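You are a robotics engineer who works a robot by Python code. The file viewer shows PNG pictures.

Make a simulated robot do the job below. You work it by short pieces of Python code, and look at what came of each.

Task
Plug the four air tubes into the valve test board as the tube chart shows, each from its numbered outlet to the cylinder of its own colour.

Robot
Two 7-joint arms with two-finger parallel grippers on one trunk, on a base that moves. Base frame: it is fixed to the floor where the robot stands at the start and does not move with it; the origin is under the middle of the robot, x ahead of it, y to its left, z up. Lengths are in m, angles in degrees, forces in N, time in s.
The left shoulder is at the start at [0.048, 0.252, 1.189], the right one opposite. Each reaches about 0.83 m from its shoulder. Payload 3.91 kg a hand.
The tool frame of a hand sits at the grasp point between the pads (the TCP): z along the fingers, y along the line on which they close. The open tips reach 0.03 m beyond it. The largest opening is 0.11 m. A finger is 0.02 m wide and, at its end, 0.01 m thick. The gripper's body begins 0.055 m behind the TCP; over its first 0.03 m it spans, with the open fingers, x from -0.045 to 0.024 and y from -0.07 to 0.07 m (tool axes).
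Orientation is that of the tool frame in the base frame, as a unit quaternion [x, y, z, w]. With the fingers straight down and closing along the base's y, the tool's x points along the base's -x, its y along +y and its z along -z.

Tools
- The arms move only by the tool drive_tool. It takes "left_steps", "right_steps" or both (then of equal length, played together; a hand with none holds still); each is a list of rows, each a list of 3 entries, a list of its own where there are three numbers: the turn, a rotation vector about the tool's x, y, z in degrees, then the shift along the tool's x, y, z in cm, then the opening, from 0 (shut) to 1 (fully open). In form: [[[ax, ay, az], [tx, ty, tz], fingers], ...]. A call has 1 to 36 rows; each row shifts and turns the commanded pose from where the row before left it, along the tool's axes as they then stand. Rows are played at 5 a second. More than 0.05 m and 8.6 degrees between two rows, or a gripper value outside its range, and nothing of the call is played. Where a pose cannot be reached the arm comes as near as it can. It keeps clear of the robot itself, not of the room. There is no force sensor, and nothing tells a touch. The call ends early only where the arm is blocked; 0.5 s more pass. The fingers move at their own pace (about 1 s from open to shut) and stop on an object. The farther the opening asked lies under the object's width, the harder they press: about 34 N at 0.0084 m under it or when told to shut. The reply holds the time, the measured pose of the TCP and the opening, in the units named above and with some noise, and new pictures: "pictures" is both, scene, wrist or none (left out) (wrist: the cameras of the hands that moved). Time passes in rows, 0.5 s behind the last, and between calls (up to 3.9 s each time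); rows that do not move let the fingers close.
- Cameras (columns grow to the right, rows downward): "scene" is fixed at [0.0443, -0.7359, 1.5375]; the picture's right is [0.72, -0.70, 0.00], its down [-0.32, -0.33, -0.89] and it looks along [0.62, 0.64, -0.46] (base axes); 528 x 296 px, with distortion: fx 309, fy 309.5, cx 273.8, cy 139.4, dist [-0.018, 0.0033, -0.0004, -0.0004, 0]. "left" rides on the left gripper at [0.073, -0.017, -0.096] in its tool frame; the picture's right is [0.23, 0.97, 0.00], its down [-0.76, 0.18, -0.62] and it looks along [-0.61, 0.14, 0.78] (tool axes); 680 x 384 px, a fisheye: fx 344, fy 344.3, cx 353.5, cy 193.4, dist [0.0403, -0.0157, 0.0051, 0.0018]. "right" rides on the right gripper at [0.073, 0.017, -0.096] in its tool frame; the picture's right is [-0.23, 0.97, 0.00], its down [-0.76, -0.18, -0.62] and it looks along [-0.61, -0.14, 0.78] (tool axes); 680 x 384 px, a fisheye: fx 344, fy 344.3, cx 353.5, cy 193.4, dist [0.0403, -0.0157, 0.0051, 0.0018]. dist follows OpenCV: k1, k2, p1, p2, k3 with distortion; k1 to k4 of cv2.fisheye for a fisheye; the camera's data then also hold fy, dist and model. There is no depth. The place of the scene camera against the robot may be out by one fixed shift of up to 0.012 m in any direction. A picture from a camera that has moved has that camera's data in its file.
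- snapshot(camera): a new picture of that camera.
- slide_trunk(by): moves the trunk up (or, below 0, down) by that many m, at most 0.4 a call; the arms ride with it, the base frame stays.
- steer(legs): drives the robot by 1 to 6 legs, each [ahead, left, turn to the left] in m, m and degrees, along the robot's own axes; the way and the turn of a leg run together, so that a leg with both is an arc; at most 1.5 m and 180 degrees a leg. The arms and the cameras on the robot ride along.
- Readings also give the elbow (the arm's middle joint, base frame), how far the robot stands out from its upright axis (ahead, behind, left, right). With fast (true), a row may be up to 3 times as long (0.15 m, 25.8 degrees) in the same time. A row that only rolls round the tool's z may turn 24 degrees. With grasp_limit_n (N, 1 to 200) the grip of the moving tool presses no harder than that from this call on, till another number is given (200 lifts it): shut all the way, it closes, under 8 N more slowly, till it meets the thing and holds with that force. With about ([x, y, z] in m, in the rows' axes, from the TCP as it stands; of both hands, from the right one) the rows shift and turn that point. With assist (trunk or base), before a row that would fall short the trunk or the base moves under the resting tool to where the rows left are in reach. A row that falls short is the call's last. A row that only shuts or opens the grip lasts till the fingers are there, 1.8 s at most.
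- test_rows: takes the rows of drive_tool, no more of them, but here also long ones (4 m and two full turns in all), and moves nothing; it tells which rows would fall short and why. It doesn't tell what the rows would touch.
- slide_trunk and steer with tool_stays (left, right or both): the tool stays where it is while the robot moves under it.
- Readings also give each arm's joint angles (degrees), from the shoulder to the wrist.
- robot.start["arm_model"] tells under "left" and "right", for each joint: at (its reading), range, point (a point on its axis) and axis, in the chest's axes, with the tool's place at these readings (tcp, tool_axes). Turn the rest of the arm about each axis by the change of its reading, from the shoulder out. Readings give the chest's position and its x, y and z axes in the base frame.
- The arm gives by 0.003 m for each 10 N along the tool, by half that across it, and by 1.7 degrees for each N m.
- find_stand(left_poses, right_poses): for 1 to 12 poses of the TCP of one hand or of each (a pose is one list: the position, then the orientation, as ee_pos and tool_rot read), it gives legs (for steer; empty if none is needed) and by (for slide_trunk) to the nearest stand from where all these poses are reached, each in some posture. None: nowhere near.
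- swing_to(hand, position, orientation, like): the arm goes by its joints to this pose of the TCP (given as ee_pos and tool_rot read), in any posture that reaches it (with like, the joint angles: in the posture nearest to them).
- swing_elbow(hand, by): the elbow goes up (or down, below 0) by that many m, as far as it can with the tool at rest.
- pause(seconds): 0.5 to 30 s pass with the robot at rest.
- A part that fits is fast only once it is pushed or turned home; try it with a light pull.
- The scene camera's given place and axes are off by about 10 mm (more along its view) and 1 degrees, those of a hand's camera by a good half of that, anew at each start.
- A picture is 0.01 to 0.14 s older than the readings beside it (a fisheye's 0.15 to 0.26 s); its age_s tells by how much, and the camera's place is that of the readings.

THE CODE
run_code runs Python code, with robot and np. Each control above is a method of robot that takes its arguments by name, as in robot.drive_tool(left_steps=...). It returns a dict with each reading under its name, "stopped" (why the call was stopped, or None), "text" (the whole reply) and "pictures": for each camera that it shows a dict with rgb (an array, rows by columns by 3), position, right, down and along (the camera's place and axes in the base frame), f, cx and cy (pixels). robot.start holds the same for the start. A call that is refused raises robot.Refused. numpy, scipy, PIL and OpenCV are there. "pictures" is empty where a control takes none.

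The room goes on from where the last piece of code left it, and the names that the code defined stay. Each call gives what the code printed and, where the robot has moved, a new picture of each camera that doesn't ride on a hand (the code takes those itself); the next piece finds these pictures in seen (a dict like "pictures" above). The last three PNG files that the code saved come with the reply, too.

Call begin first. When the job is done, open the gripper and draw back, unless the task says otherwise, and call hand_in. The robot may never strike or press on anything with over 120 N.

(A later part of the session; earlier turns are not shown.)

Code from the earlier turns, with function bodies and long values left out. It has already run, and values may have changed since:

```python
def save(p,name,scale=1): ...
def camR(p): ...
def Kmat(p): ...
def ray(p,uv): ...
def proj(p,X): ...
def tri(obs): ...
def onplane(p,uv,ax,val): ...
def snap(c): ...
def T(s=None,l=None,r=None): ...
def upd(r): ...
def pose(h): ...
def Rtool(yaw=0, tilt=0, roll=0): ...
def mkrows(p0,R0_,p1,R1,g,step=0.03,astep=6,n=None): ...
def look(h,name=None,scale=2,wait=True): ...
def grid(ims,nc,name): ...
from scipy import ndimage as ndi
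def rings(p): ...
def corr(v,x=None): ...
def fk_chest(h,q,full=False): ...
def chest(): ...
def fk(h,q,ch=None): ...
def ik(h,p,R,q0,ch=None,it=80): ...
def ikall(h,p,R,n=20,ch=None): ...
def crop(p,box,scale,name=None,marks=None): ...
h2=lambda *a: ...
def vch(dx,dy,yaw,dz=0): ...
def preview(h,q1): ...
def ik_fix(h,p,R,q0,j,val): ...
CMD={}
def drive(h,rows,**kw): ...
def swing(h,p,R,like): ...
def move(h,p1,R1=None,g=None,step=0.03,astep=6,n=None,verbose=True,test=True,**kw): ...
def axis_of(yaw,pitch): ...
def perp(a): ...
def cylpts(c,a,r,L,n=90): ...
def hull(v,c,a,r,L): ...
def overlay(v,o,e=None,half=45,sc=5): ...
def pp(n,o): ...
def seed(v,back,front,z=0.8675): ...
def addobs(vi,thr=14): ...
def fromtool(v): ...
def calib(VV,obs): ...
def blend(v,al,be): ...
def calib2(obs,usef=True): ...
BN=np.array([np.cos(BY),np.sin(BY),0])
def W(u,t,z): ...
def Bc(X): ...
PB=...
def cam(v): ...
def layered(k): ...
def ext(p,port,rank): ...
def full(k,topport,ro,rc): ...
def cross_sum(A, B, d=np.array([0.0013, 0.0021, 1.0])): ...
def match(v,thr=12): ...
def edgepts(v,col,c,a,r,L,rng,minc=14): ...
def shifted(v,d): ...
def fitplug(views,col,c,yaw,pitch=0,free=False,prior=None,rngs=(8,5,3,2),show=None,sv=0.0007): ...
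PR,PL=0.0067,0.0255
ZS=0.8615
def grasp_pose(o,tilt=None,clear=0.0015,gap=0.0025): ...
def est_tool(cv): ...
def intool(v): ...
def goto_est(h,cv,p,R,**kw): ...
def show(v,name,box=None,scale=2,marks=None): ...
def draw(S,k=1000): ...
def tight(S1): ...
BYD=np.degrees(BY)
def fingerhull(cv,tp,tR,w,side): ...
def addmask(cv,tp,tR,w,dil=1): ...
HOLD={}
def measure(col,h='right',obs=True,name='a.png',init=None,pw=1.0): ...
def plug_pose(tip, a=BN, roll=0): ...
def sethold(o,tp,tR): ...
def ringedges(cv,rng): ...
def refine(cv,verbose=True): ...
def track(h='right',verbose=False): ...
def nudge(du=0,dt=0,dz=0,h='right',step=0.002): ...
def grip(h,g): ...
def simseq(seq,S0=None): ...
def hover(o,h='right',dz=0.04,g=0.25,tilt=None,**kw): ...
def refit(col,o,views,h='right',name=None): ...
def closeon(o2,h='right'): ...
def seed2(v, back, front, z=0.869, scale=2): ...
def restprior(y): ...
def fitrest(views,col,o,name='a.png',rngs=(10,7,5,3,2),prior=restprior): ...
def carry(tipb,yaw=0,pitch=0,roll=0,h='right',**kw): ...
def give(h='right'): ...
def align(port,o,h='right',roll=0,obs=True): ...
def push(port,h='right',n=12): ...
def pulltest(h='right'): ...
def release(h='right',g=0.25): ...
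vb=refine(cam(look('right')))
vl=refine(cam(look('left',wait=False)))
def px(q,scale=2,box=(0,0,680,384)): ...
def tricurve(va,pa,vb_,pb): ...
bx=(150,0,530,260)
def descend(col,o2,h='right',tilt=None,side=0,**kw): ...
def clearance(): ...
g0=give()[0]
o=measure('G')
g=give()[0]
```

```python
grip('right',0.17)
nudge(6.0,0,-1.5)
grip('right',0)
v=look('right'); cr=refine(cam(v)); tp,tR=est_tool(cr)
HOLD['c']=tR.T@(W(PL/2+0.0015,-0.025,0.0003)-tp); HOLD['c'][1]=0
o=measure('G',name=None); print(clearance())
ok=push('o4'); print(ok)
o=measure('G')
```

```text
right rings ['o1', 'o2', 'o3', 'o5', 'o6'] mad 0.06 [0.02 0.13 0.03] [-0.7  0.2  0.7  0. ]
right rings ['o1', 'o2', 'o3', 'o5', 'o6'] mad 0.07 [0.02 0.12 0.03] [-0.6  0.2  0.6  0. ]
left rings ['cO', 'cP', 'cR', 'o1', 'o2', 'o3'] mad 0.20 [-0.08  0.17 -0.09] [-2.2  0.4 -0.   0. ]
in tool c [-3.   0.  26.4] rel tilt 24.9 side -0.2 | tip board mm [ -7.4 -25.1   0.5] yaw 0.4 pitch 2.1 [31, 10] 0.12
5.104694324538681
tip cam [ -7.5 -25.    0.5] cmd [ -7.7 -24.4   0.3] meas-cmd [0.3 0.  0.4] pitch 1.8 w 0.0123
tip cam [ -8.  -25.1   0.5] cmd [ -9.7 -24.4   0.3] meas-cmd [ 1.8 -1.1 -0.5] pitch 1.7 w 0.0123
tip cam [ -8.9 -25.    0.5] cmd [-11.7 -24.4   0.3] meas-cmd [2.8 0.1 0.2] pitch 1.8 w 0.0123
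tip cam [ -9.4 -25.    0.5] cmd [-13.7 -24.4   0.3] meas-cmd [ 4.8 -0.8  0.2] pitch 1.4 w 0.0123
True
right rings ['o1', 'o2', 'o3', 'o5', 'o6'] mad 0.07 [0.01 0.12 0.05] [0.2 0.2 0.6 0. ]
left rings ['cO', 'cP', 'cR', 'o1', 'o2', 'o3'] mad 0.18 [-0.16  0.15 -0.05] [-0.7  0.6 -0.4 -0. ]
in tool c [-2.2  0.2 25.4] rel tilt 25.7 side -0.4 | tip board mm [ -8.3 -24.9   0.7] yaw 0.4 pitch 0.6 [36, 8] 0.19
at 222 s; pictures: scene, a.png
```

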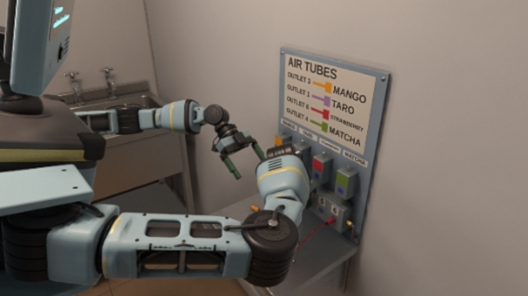

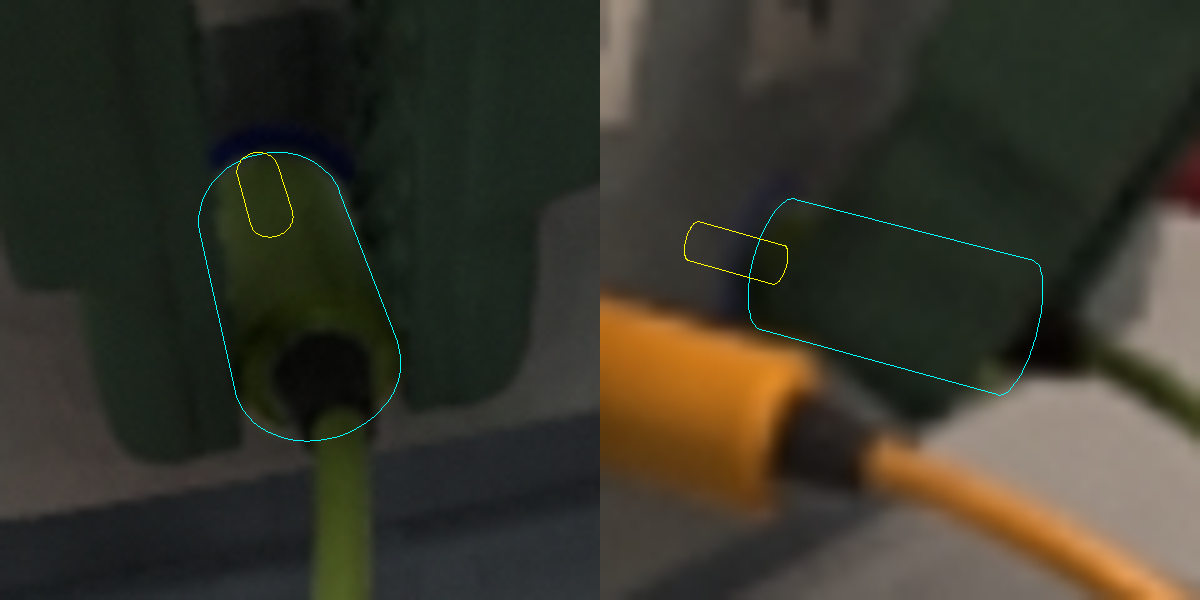

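```python
cr,b=track(); nudge(-2); cr,b=track()
print(pulltest()); release(g=0.22)
def survey(t=-0.03,u=0.16,z=0.085,tilt=0,left=True):
    global vb,vl
    move('right',W(u,t,z),Rtool(BYD,tilt),verbose=False); grip('right',1.0)
    vb=refine(cam(look('right')),False); vl=refine(cam(look('left',wait=False)),False)
    if left: show(vl,'a.png',(150,0,530,260),3)
    show(vb,'b.png')
move('left',W(0.11,0.22,0.05),Rtool(-80,42))
survey()
```

```text
tip cam [ -8.3 -24.9   0.7] cmd [-12.6 -24.4   0.6] meas-cmd [ 4.8 -0.8  0.3] pitch 0.6 w 0.0123
tip cam [ -8.4 -24.9   0.7] cmd [-14.6 -24.4   0.6] meas-cmd [ 6.6 -0.8  0.4] pitch 0.4 w 0.0123
tip cam [ -8.3 -24.9   0.7] cmd [ -8.5 -24.4   0.6] meas-cmd [ 0.6 -0.9  0.4] pitch 1.0 w 0.0123
tip cam [ -8.3 -24.9   0.8] cmd [ -5.9 -24.4   0.6] meas-cmd [-2.  -0.9  0.4] pitch 1.5 w 0.0123
moved under pull mm 0.07 give -2.0
True
left at [ 0.5797 -0.0082  0.9868] err mm [0.3 1.4 0.4] ang [ 0.1 -0.  -0.1] w 0.1101 q [ 98  23 -80  79  97 -55 -31] t 230.7
at 234 s; pictures: scene, a.png, b.png
```

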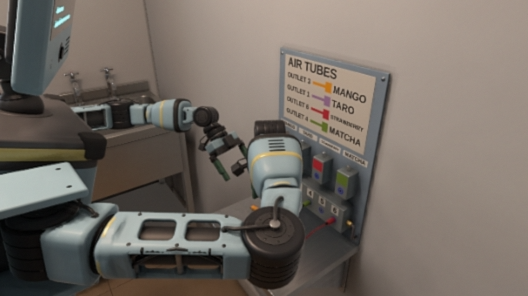

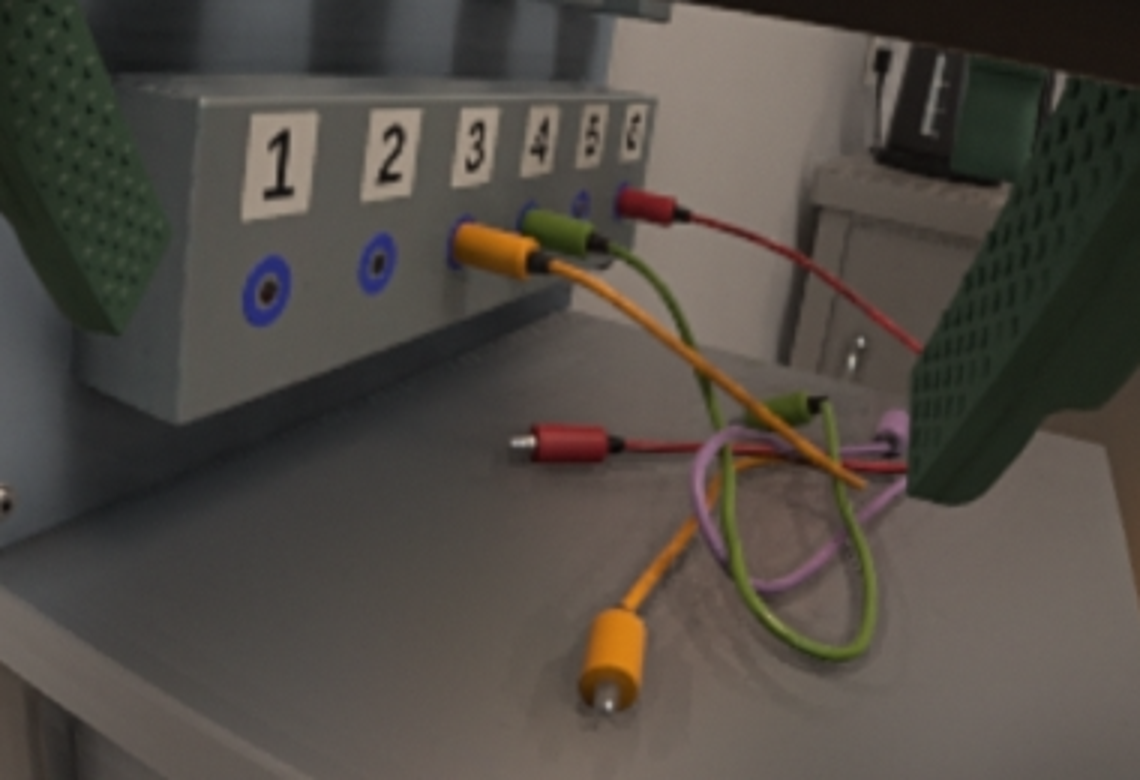

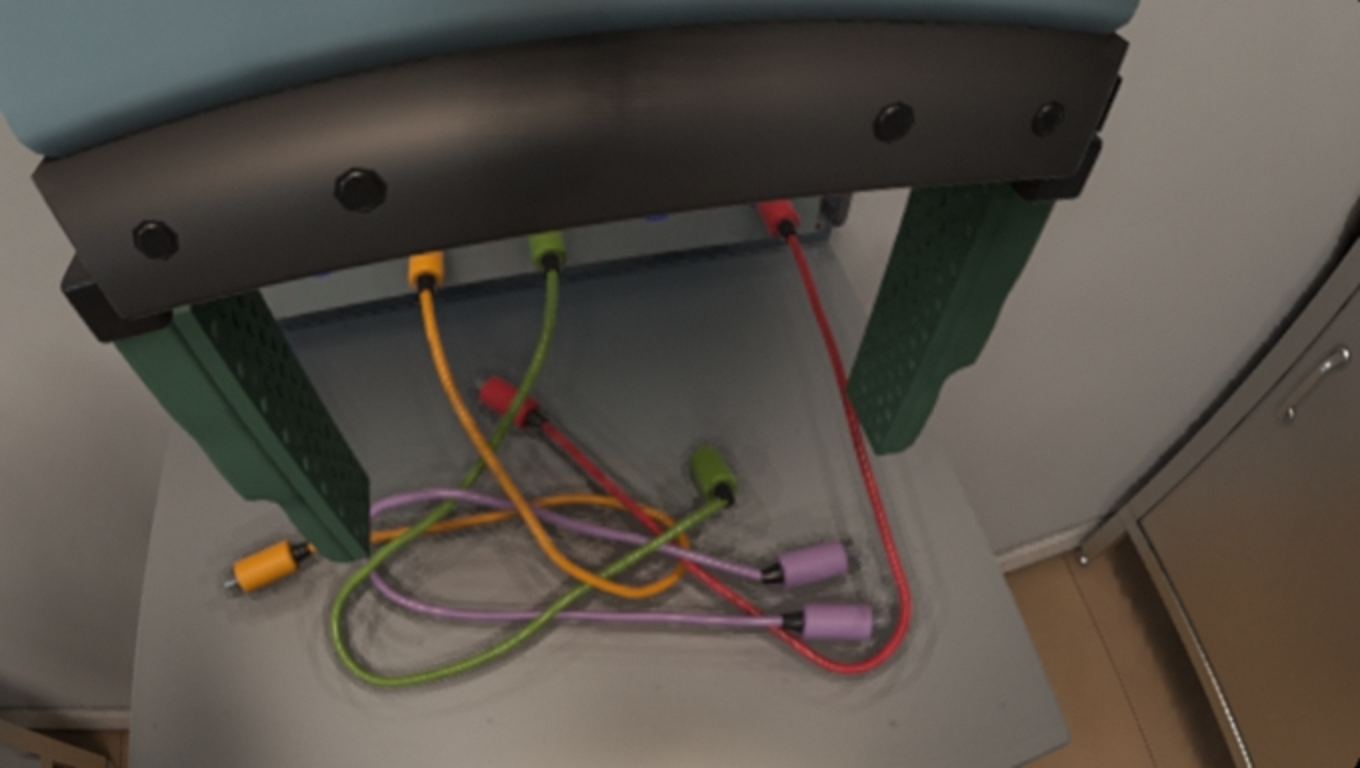

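```python
def loose(y): return [(y[2]-(ZS+PR+PL/2*np.sqrt(np.sin(y[4])**2+1e-4)))/0.003,(y[4]+np.radians(8))/np.radians(15)]
b_=tri([(vb,px((719,485))),(vl,px((806,405),3,bx))]); print(Bc(b_[0]),b_[1])
o=seed2(vb,(719,484),(705,455),z=0.872); o['pitch']=-12
oG1=fitrest([vb,vl],'G',o,prior=loose)
```

```text
[ 0.11   -0.075  -0.0556] [array([-0.1, -0.8]), array([0.4, 0.4])]
fit [ 0.5551 -0.3045  0.8745] yaw -6.3 pitch -27.0 r 0.0067 L 0.0255 [42, 29] 0.25
  shifts [-0.   0.1 -0.  -0.1] board [ 0.101  -0.0758 -0.0619]
at 234 s; pictures: a.png
```

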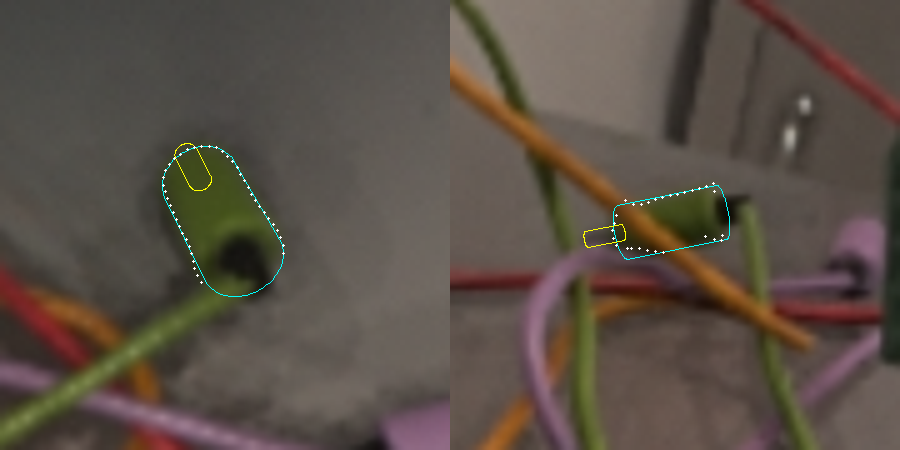

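```python
gp,gR=grasp_pose(oG1,tilt=4,gap=0.0035); print(gR.T@(oG1['c']-gp)*1000)
grip('right',0.25)
move('right',gp+[0,0,0.035],gR,step=0.015)
v=look('right'); cv=refine(cam(v),False)
o3=fitrest([cv,vb,vl],'G',oG1,name='a.png',rngs=(6,4,2),prior=loose)
show(cv,'b.png')
```

```text
[-1.3988  0.     26.3538]
right at [ 0.5536 -0.304   0.9359] err mm [1.7 0.2 0.2] ang [ 0.1  0.2 -0. ] w 0.0279 q [ 95  48 -78  89  77 -88  47] t 236.9
fit [ 0.555  -0.3046  0.8744] yaw -7.0 pitch -28.5 r 0.0067 L 0.0255 [70, 42, 26] 0.17
  shifts [ 0.2  0.2 -0.2 -0.2 -0.  -0. ] board [ 0.1011 -0.0759 -0.062 ]
at 237 s; pictures: scene, a.png, b.png
```

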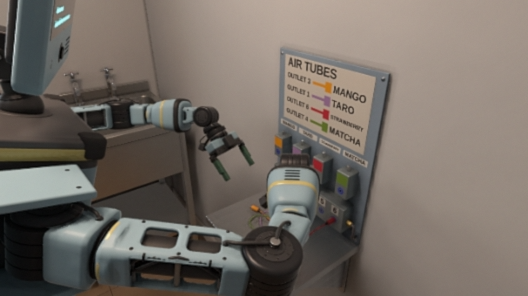

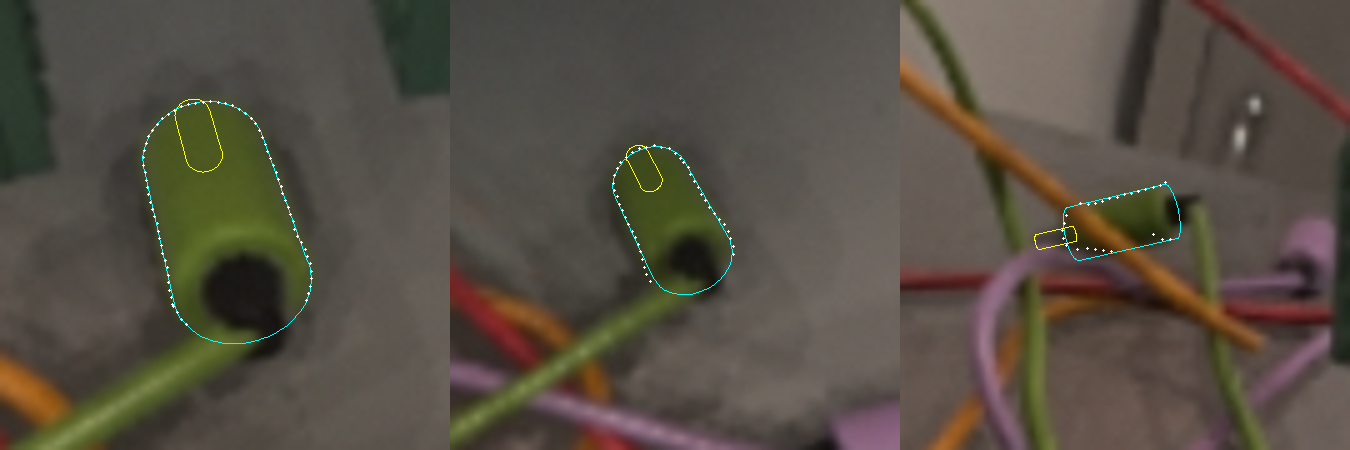

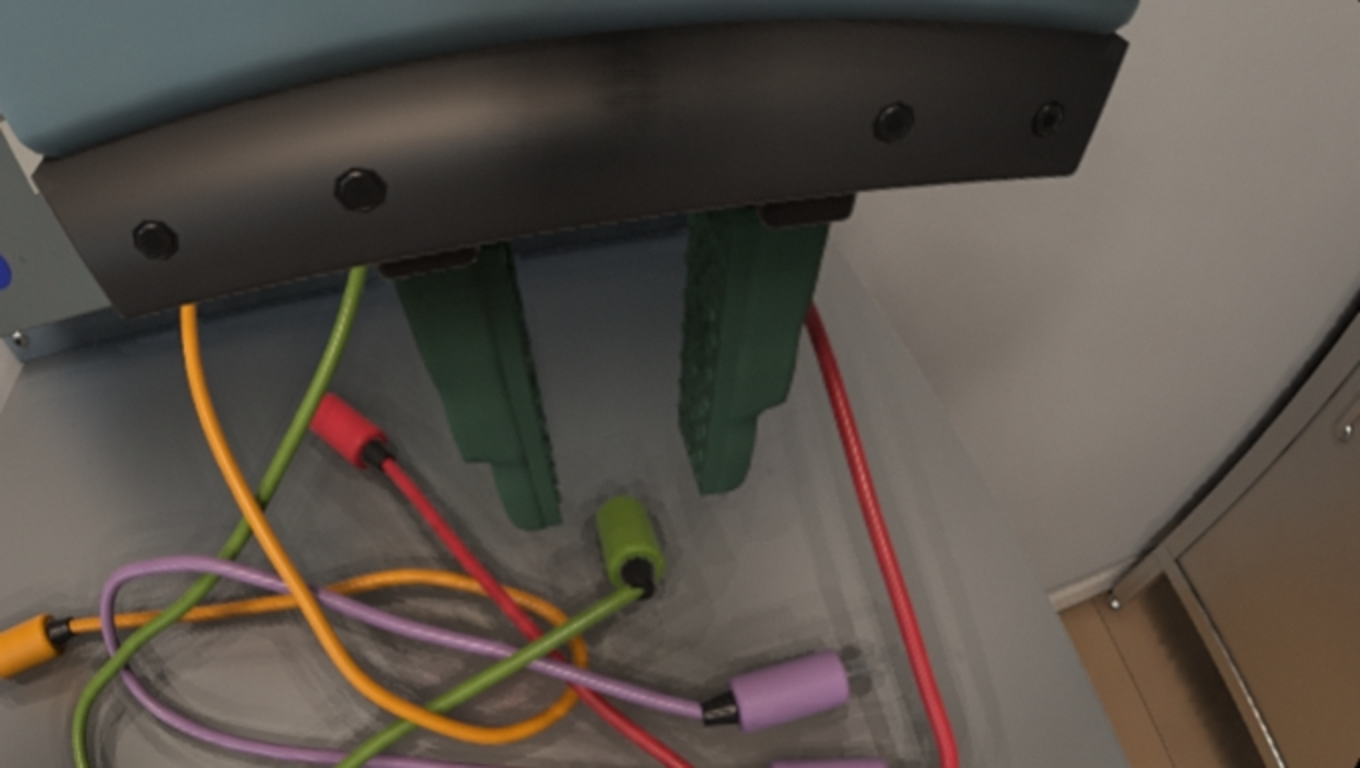

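```python
a=descend('G',o3,tilt=4,gap=0.003); b=closeon(o3); grid([a,b],2,'b.png')
p,R=CMD['right']; move('right',p+[0.005,-0.003,0.04],R,step=0.01)
o=measure('G',obs=True,name='a.png'); print(clearance())
```

```text
right at [ 0.5515 -0.3057  0.8989] err mm [-0.2 -1.5 -0.8] ang [-0.1  0.1 -0.2] w 0.0279 q [ 93  47 -80  88  75 -83  47] t 238.6
plug in tool [-1.1  0.9 24.5] lowest finger corner mm 6.6
width 0.0128
right at [ 0.5589 -0.308   0.9392] err mm [ 2.2 -0.8 -0.5] ang [-0.   0.1 -0.2] w 0.0128 q [ 96  48 -78  88  77 -88  46] t 241.6
right rings ['o2'] mad 0.05 [-0.07 -0.01  0.07] [-0.2  0.9  0.   0.1]
left rings ['o1', 'o2', 'o5'] mad 0.20 [-0.12  0.09  0.02] [-0.8  0.6  0.6 -0. ]
in tool c [-0.6  0.1 26.1] rel tilt 32.6 side 0.5 | tip board mm [ 74.8 -79.3 -33.9] yaw -0.1 pitch -28.3 [46, 1] 0.16
3.020013864651061
at 242 s; pictures: scene, b.png, a.png
```

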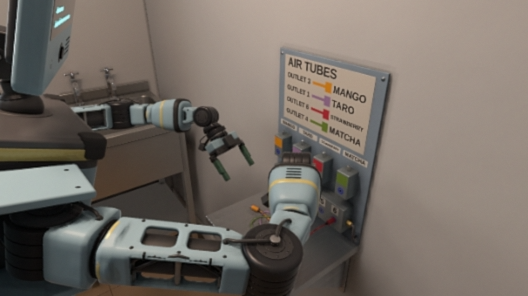

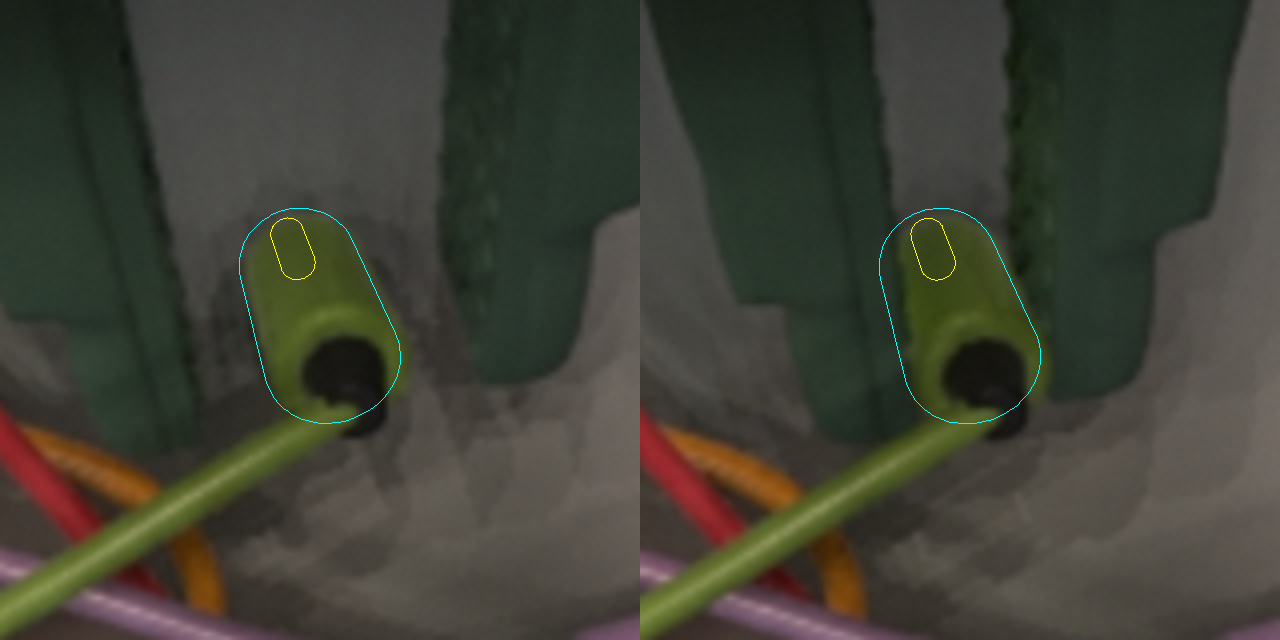

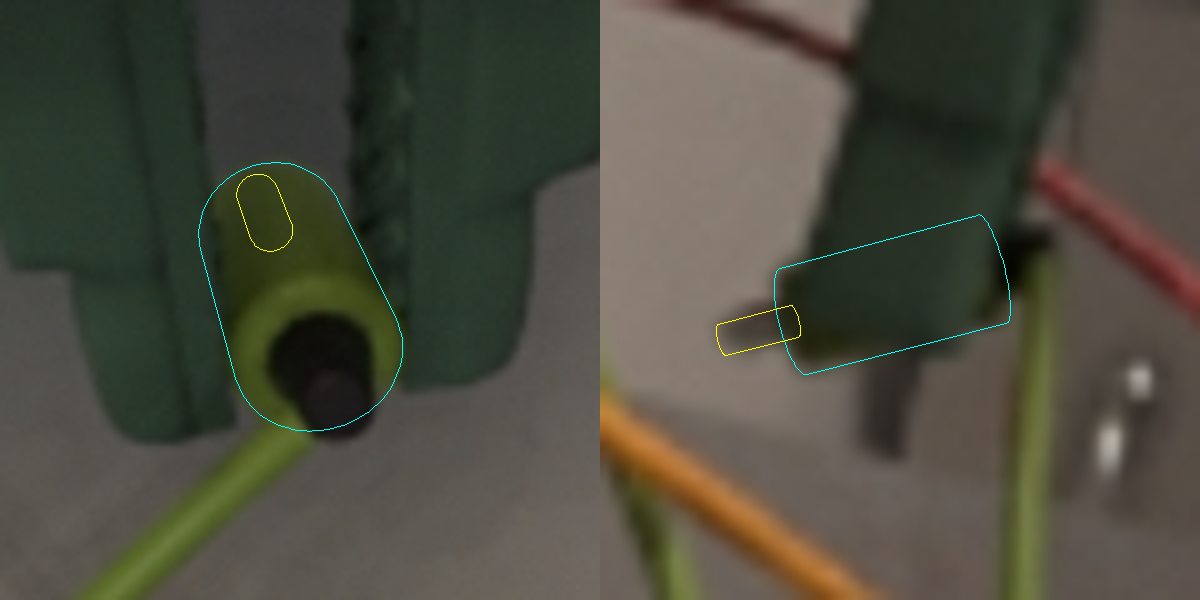

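```python
carry((0.07,-0.10,0.03),0,-10)
vl=refine(cam(look('left')),False); show(vl,'a.png',(150,0,530,260),3)
carry((0.04,-0.13,0.085),0,0)
v=look('right'); vl=refine(cam(look('left',wait=False)),False); show(vl,'b.png',(150,0,530,260),3); show(v,'c.png')
```

```text
right at [ 0.5519 -0.3295  0.9935] err mm [ 1.  -1.1 -0.6] ang [ 0.1  0.  -0.2] w 0.0128 q [ 98  58 -77 105  66 -80  54] t 243.5
right at [ 0.5746 -0.3613  1.0418] err mm [ 1.6 -0.2 -1.2] ang [ 0.2 -0.1 -0. ] w 0.0127 q [100  62 -73 106  62 -76  51] t 245.7
at 246 s; pictures: scene, a.png, b.png, c.png
```

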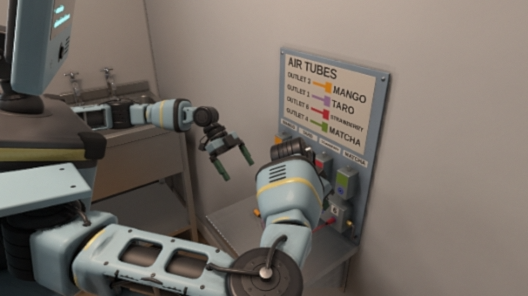

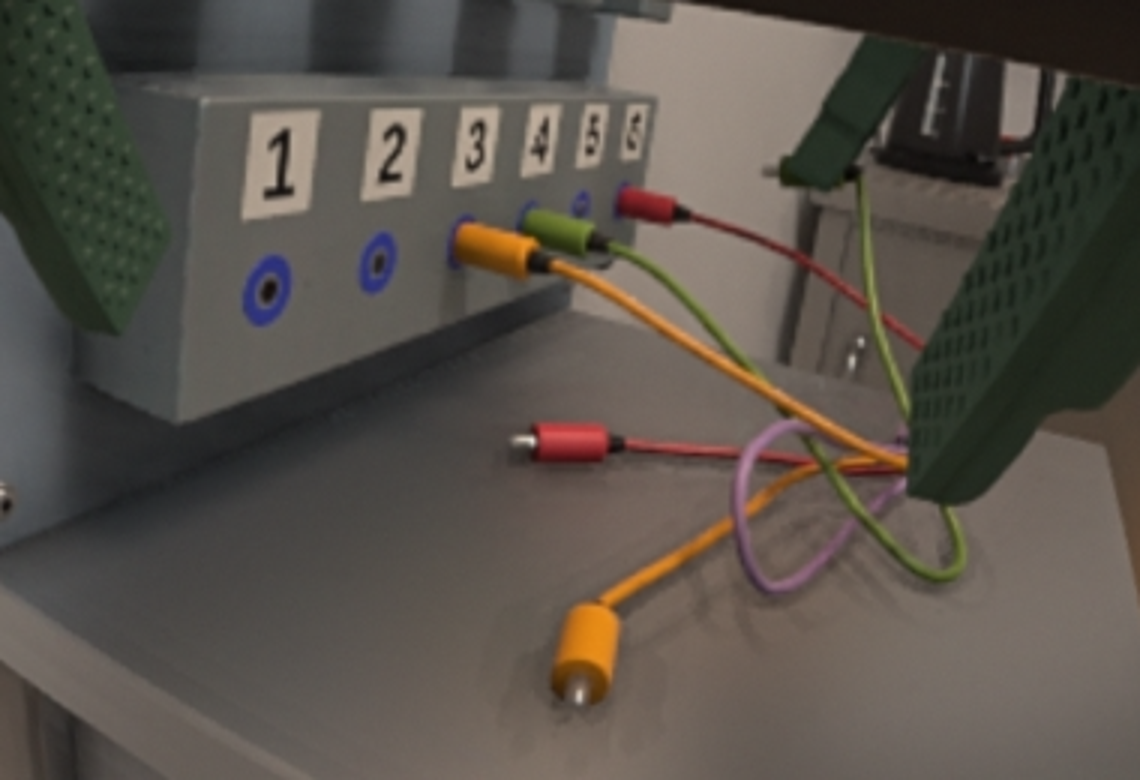

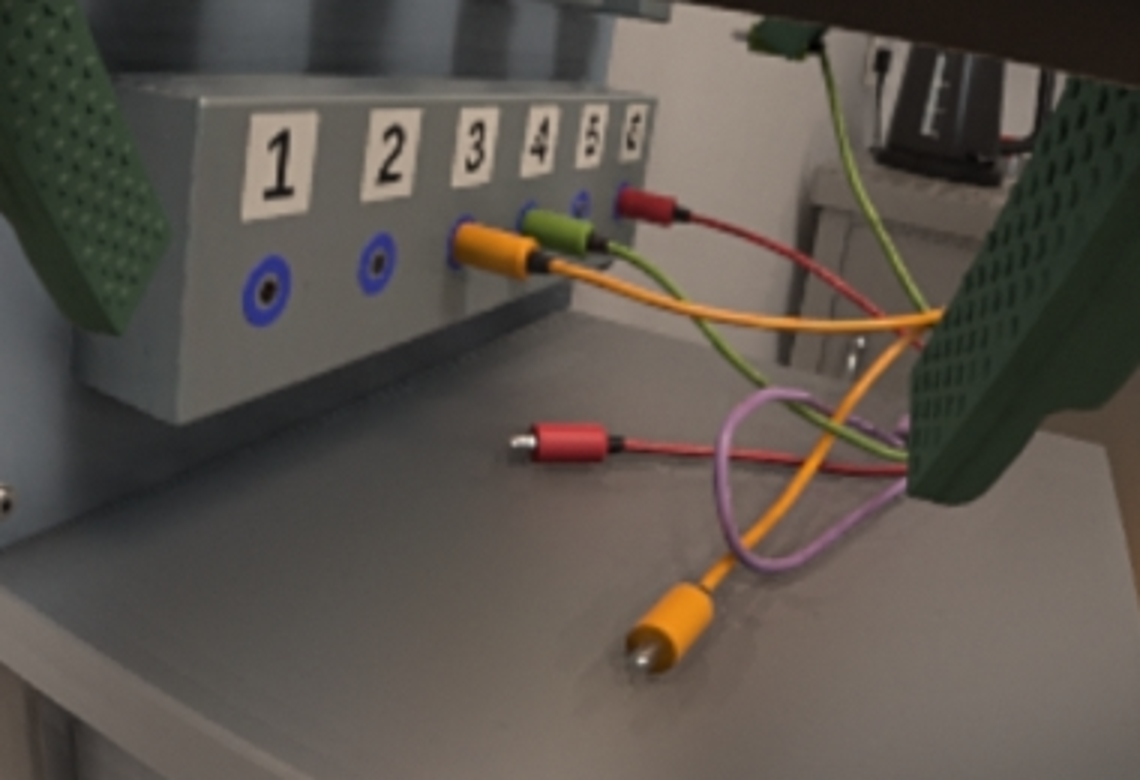

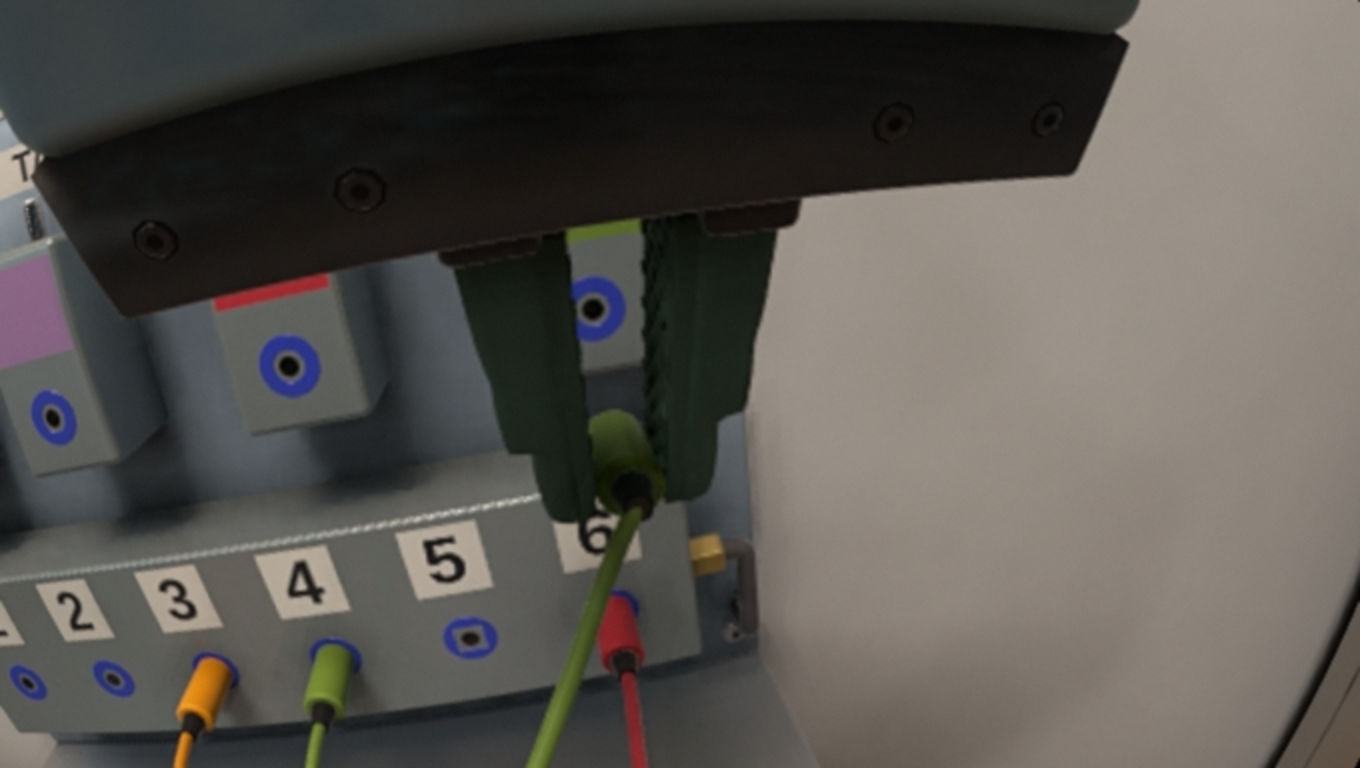

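```python
carry((0.014,-0.135,0.105),0,0)
move('left',W(0.11,0.14,0.13),Rtool(-84,45))
o=measure('G'); print(clearance())
show(o['views'][1],'b.png')
```

```text
right at [ 0.5995 -0.3711  1.0631] err mm [ 1.2 -2.2  0.1] ang [ 0.2 -0.1 -0. ] w 0.0127 q [102  59 -72  99  64 -78  46] t 247.3
left at [ 0.5692 -0.0886  1.0692] err mm [-1.2  0.5  2.8] ang [ 0.1  0.1 -0.1] w 0.1101 q [104  12 -76  74 100 -59 -28] t 248.6
right rings ['cG', 'cP', 'cR', 'o1', 'o2', 'o3', 'o4', 'o5', 'o6'] mad 0.19 [0.46 0.09 0.02] [0.1 1.9 1.  0.1]
left rings ['cG', 'cO', 'cP', 'cR', 'o1', 'o2', 'o3', 'o4', 'o5'] mad 0.23 [ 0.01  0.12 -0.13] [-1.   0.7  0.3  0. ]
in tool c [ 0.2  0.1 24.6] rel tilt 32.8 side 0.3 | tip board mm [  13.3 -136.3  105.9] yaw -0.1 pitch -0.6 [35, 1] 0.13
1.5352233095108496
at 249 s; pictures: scene, a.png, b.png
```

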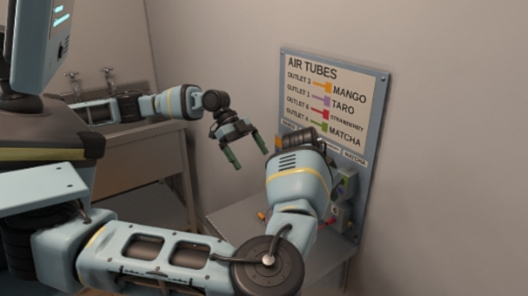

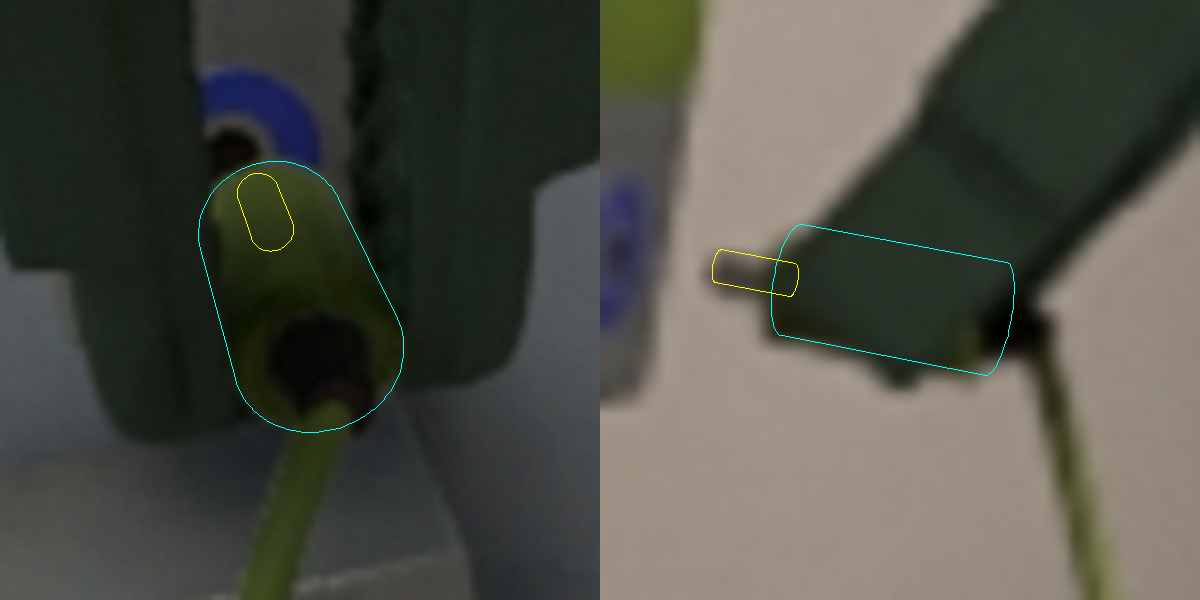

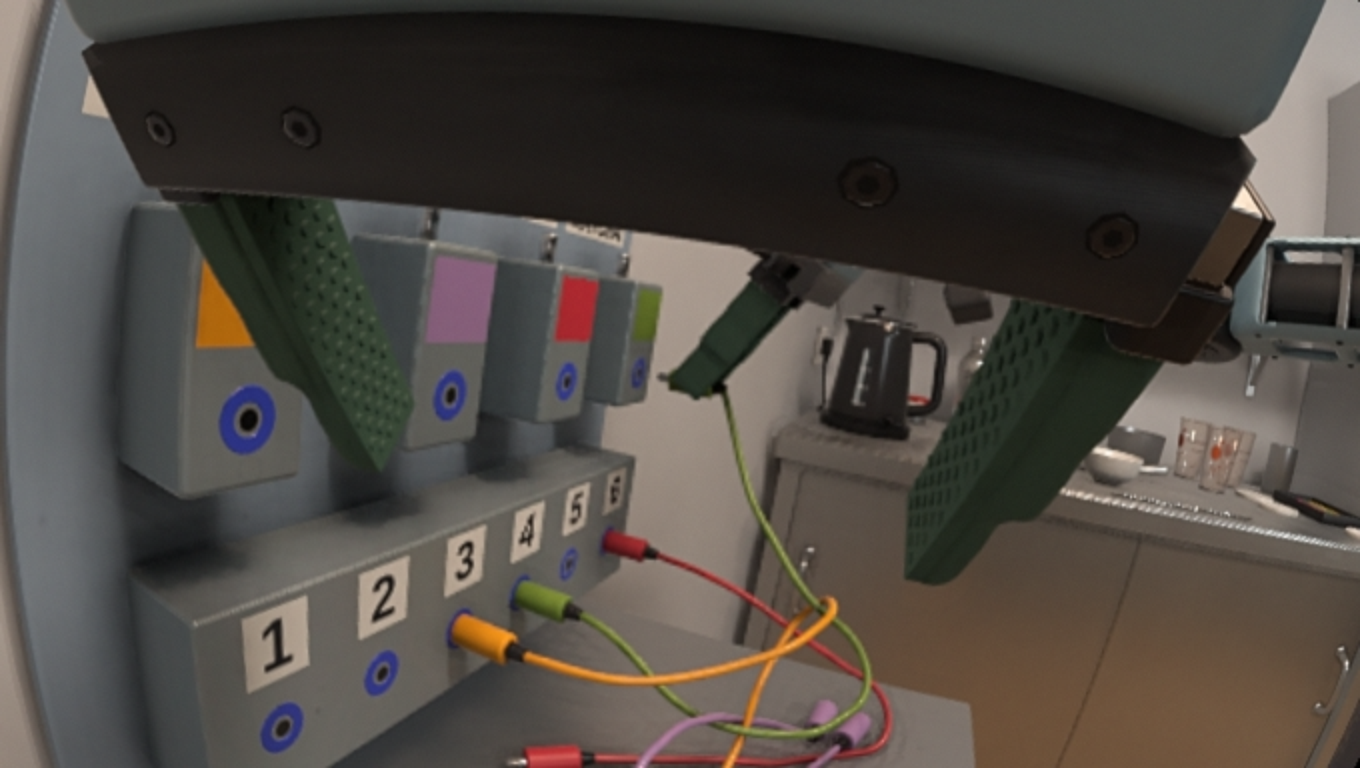

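```python
def nipple_off(o):
    cv=o['views'][1]; g=cv['rgb'].astype(float).mean(2); a=o['a']; up=np.cross(a,o['c']-cv['position']); up/=np.linalg.norm(up); up*=np.sign(up[2])
    t=np.arange(-5.5,5.51,0.25)/1000; prof=0
    for s in (0.003,0.004,0.005,0.006,0.007):
        uv=proj(cv,o['c']+a*(PL/2+s)+np.outer(t,up)); prof=prof+ndi.map_coordinates(g,[uv[:,1],uv[:,0]],order=1)/5
    bg=np.interp(t,[t[1],t[-2]],[prof[:3].mean(),prof[-3:].mean()]); d=np.abs(prof-bg); w=np.clip(d-0.25*d.max(),0,None)
    return (w*t).sum()/w.sum(),d.max(),up
def fixnipple(o):
    off,con,up=nipple_off(o); d=o['c']-o['cr']['position']; d/=np.linalg.norm(d); k=off/(d@up)
    print('nipple off mm %.2f contrast %.0f'%(off*1000,con))
    if con>20 and abs(off)<0.002:
        o['c']=o['c']+k*d; o['tip']=o['tip']+k*d; tp,tR=est_tool(o['cr']); HOLD['c']=tR.T@(o['c']-tp)
        print('  tip',(Bc(o['tip'])*1000).round(1),'in tool',(HOLD['c']*1000).round(1),'clearance %.1f'%clearance())
fixnipple(o)
def align2(port,cr,h='right',roll=0):
    u,t,z=PB[port]
    tp,tR=plug_pose(W(0.005,t,z),BN,roll); goto_est(h,cr,tp,tR,step=0.004,verbose=False)
    cr,b=track(h)
    nudge((0.002-b[0])*1000,(t-b[1])*1000,(z-b[2])*1000,h); cr,b=track(h)
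    for i in range(3):
        if max(abs(t-b[1]),abs(z-b[2]))<0.0005: break
        nudge(-0.1,(t-b[1])*700,(z-b[2])*700,h); cr,b=track(h)
    return cr
cr=align2('cG',o['cr'])
def overlay_hold(cr,name='a.png',h='right'):
    tp,tR=est_tool(cr); oo=dict(c=tp+tR@HOLD['c'],a=tR@HOLD['a'],r=PR,L=PL)
    vl=refine(cam(look('left' if h=='right' else 'right',wait=False)),False)
    grid([np.ascontiguousarray(overlay(vv,oo,None,half=hf,sc=sc)[::-1,::-1]) for vv,(hf,sc) in zip([cr,vl],[(60,5),(30,10)])],2,name)
overlay_hold(cr)
```

```text
nipple off mm -0.82 contrast 82
  tip [  11.5 -136.5  105. ] in tool [-0.8 -0.  26.3] clearance 3.3
tip cam [   4.5 -134.4  105. ] cmd [   7.2 -133.6  104.8] meas-cmd [-1.2 -0.3 -0.6] pitch 0.1 w 0.0127
tip cam [   2.4 -135.1  104.8] cmd [   4.7 -134.2  104.8] meas-cmd [-1.3 -0.7 -0.4] pitch 0.1 w 0.0127
at 252 s; pictures: scene, a.png
```

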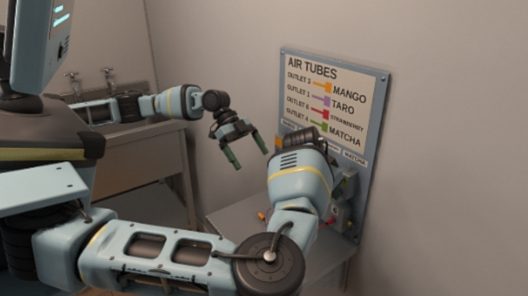

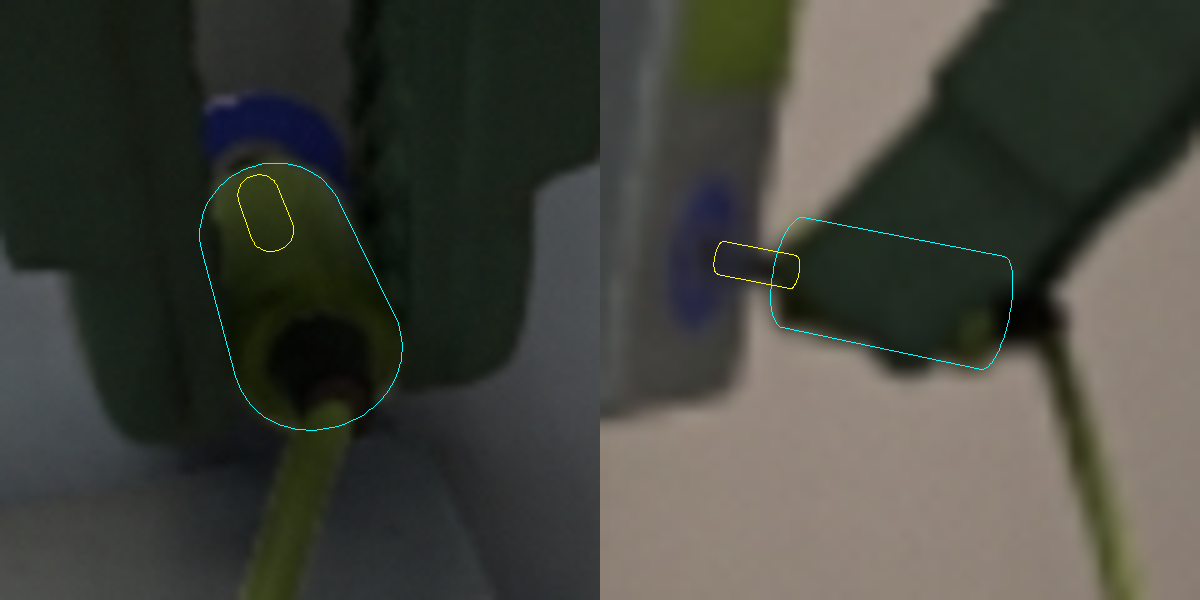

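```python
def push(port,h='right',n=13):
    g0=give(h)[0]; prev=9; 
    for i in range(n):
        nudge(-2,h=h); cr,b=track(h); g=give(h)[0]-g0
        if b[0]>-0.0012 and g>3.8: print('STALL at mouth'); nudge(g+2,h=h); return False,cr
        if (g>5.5 and b[0]<-0.0072 and abs(b[0]-prev)<0.0004) or g>8.5: break
        prev=b[0]
    return b[0]<-0.0072,cr
ok,cr=push('cG'); print(ok); overlay_hold(cr)
```

```text
tip cam [   0.5 -135.2  104.9] cmd [   2.7 -134.2  104.8] meas-cmd [-1.7 -0.4 -1.4] pitch 0.2 w 0.0127
tip cam [  -0.7 -135.2  104.9] cmd [   0.7 -134.2  104.8] meas-cmd [-0.4  0.3  0.3] pitch 0.1 w 0.0127
tip cam [  -1.6 -135.2  104.9] cmd [  -1.3 -134.2  104.8] meas-cmd [-0.5 -0.4 -1.1] pitch 0.1 w 0.0127
tip cam [  -2.9 -135.2  104.9] cmd [  -3.3 -134.2  104.8] meas-cmd [1.7 0.5 1. ] pitch 0.0 w 0.0127
tip cam [  -4.1 -135.1  104.9] cmd [  -5.3 -134.2  104.8] meas-cmd [ 2.1 -0.6 -0.8] pitch -0.2 w 0.0127
tip cam [  -4.5 -135.2  104.9] cmd [  -7.3 -134.2  104.8] meas-cmd [3.1 0.3 0.2] pitch -0.3 w 0.0127
tip cam [  -7.1 -135.3  104.9] cmd [  -9.3 -134.2  104.8] meas-cmd [ 2.9 -0.3 -1.4] pitch -0.1 w 0.0127
tip cam [  -8.6 -135.3  104.9] cmd [ -11.3 -134.2  104.8] meas-cmd [ 4.  -0.7 -0.8] pitch -0.1 w 0.0127
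tip cam [  -8.7 -135.4  104.9] cmd [ -13.3 -134.2  104.8] meas-cmd [ 5.7 -0.7 -0.7] pitch -0.2 w 0.0127
True
at 262 s; pictures: scene, a.png
```

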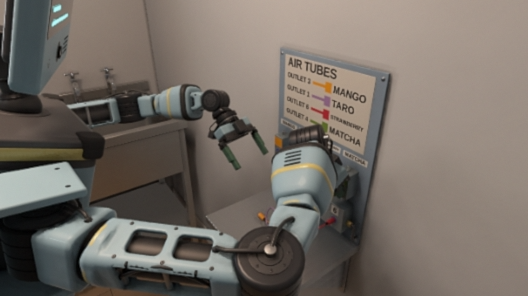

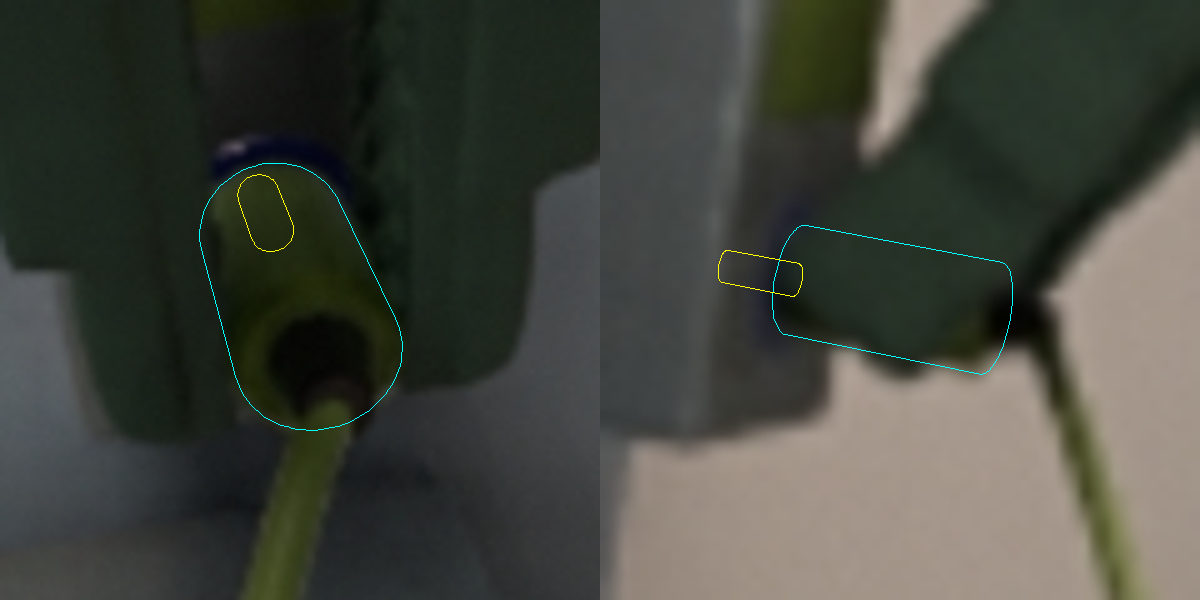

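```python
print(pulltest()); release()
move('right',W(0.15,-0.10,0.16),Rtool(BYD,15),verbose=False)
move('left',W(0.17,0.20,0.05),Rtool(-74,40))
survey(t=-0.04,u=0.18,z=0.11,tilt=0,left=False)
show(vl,'a.png',(150,0,530,260),3)
```

```text
tip cam [  -8.8 -135.4  104.9] cmd [  -8.1 -134.2  104.8] meas-cmd [ 0.5 -0.7 -0.7] pitch 0.4 w 0.0127
tip cam [  -8.8 -135.4  104.9] cmd [  -5.5 -134.2  104.8] meas-cmd [-2.1 -0.6 -0.7] pitch 0.8 w 0.0127
moved under pull mm 0.03 give -2.1
True
left at [ 0.5164 -0.0238  0.9875] err mm [-1.1 -1.   1.1] ang [-0.1 -0.1 -0.1] w 0.1101 q [100  26 -85  98  83 -51  -4] t 269.9
at 273 s; pictures: scene, b.png, a.png
```

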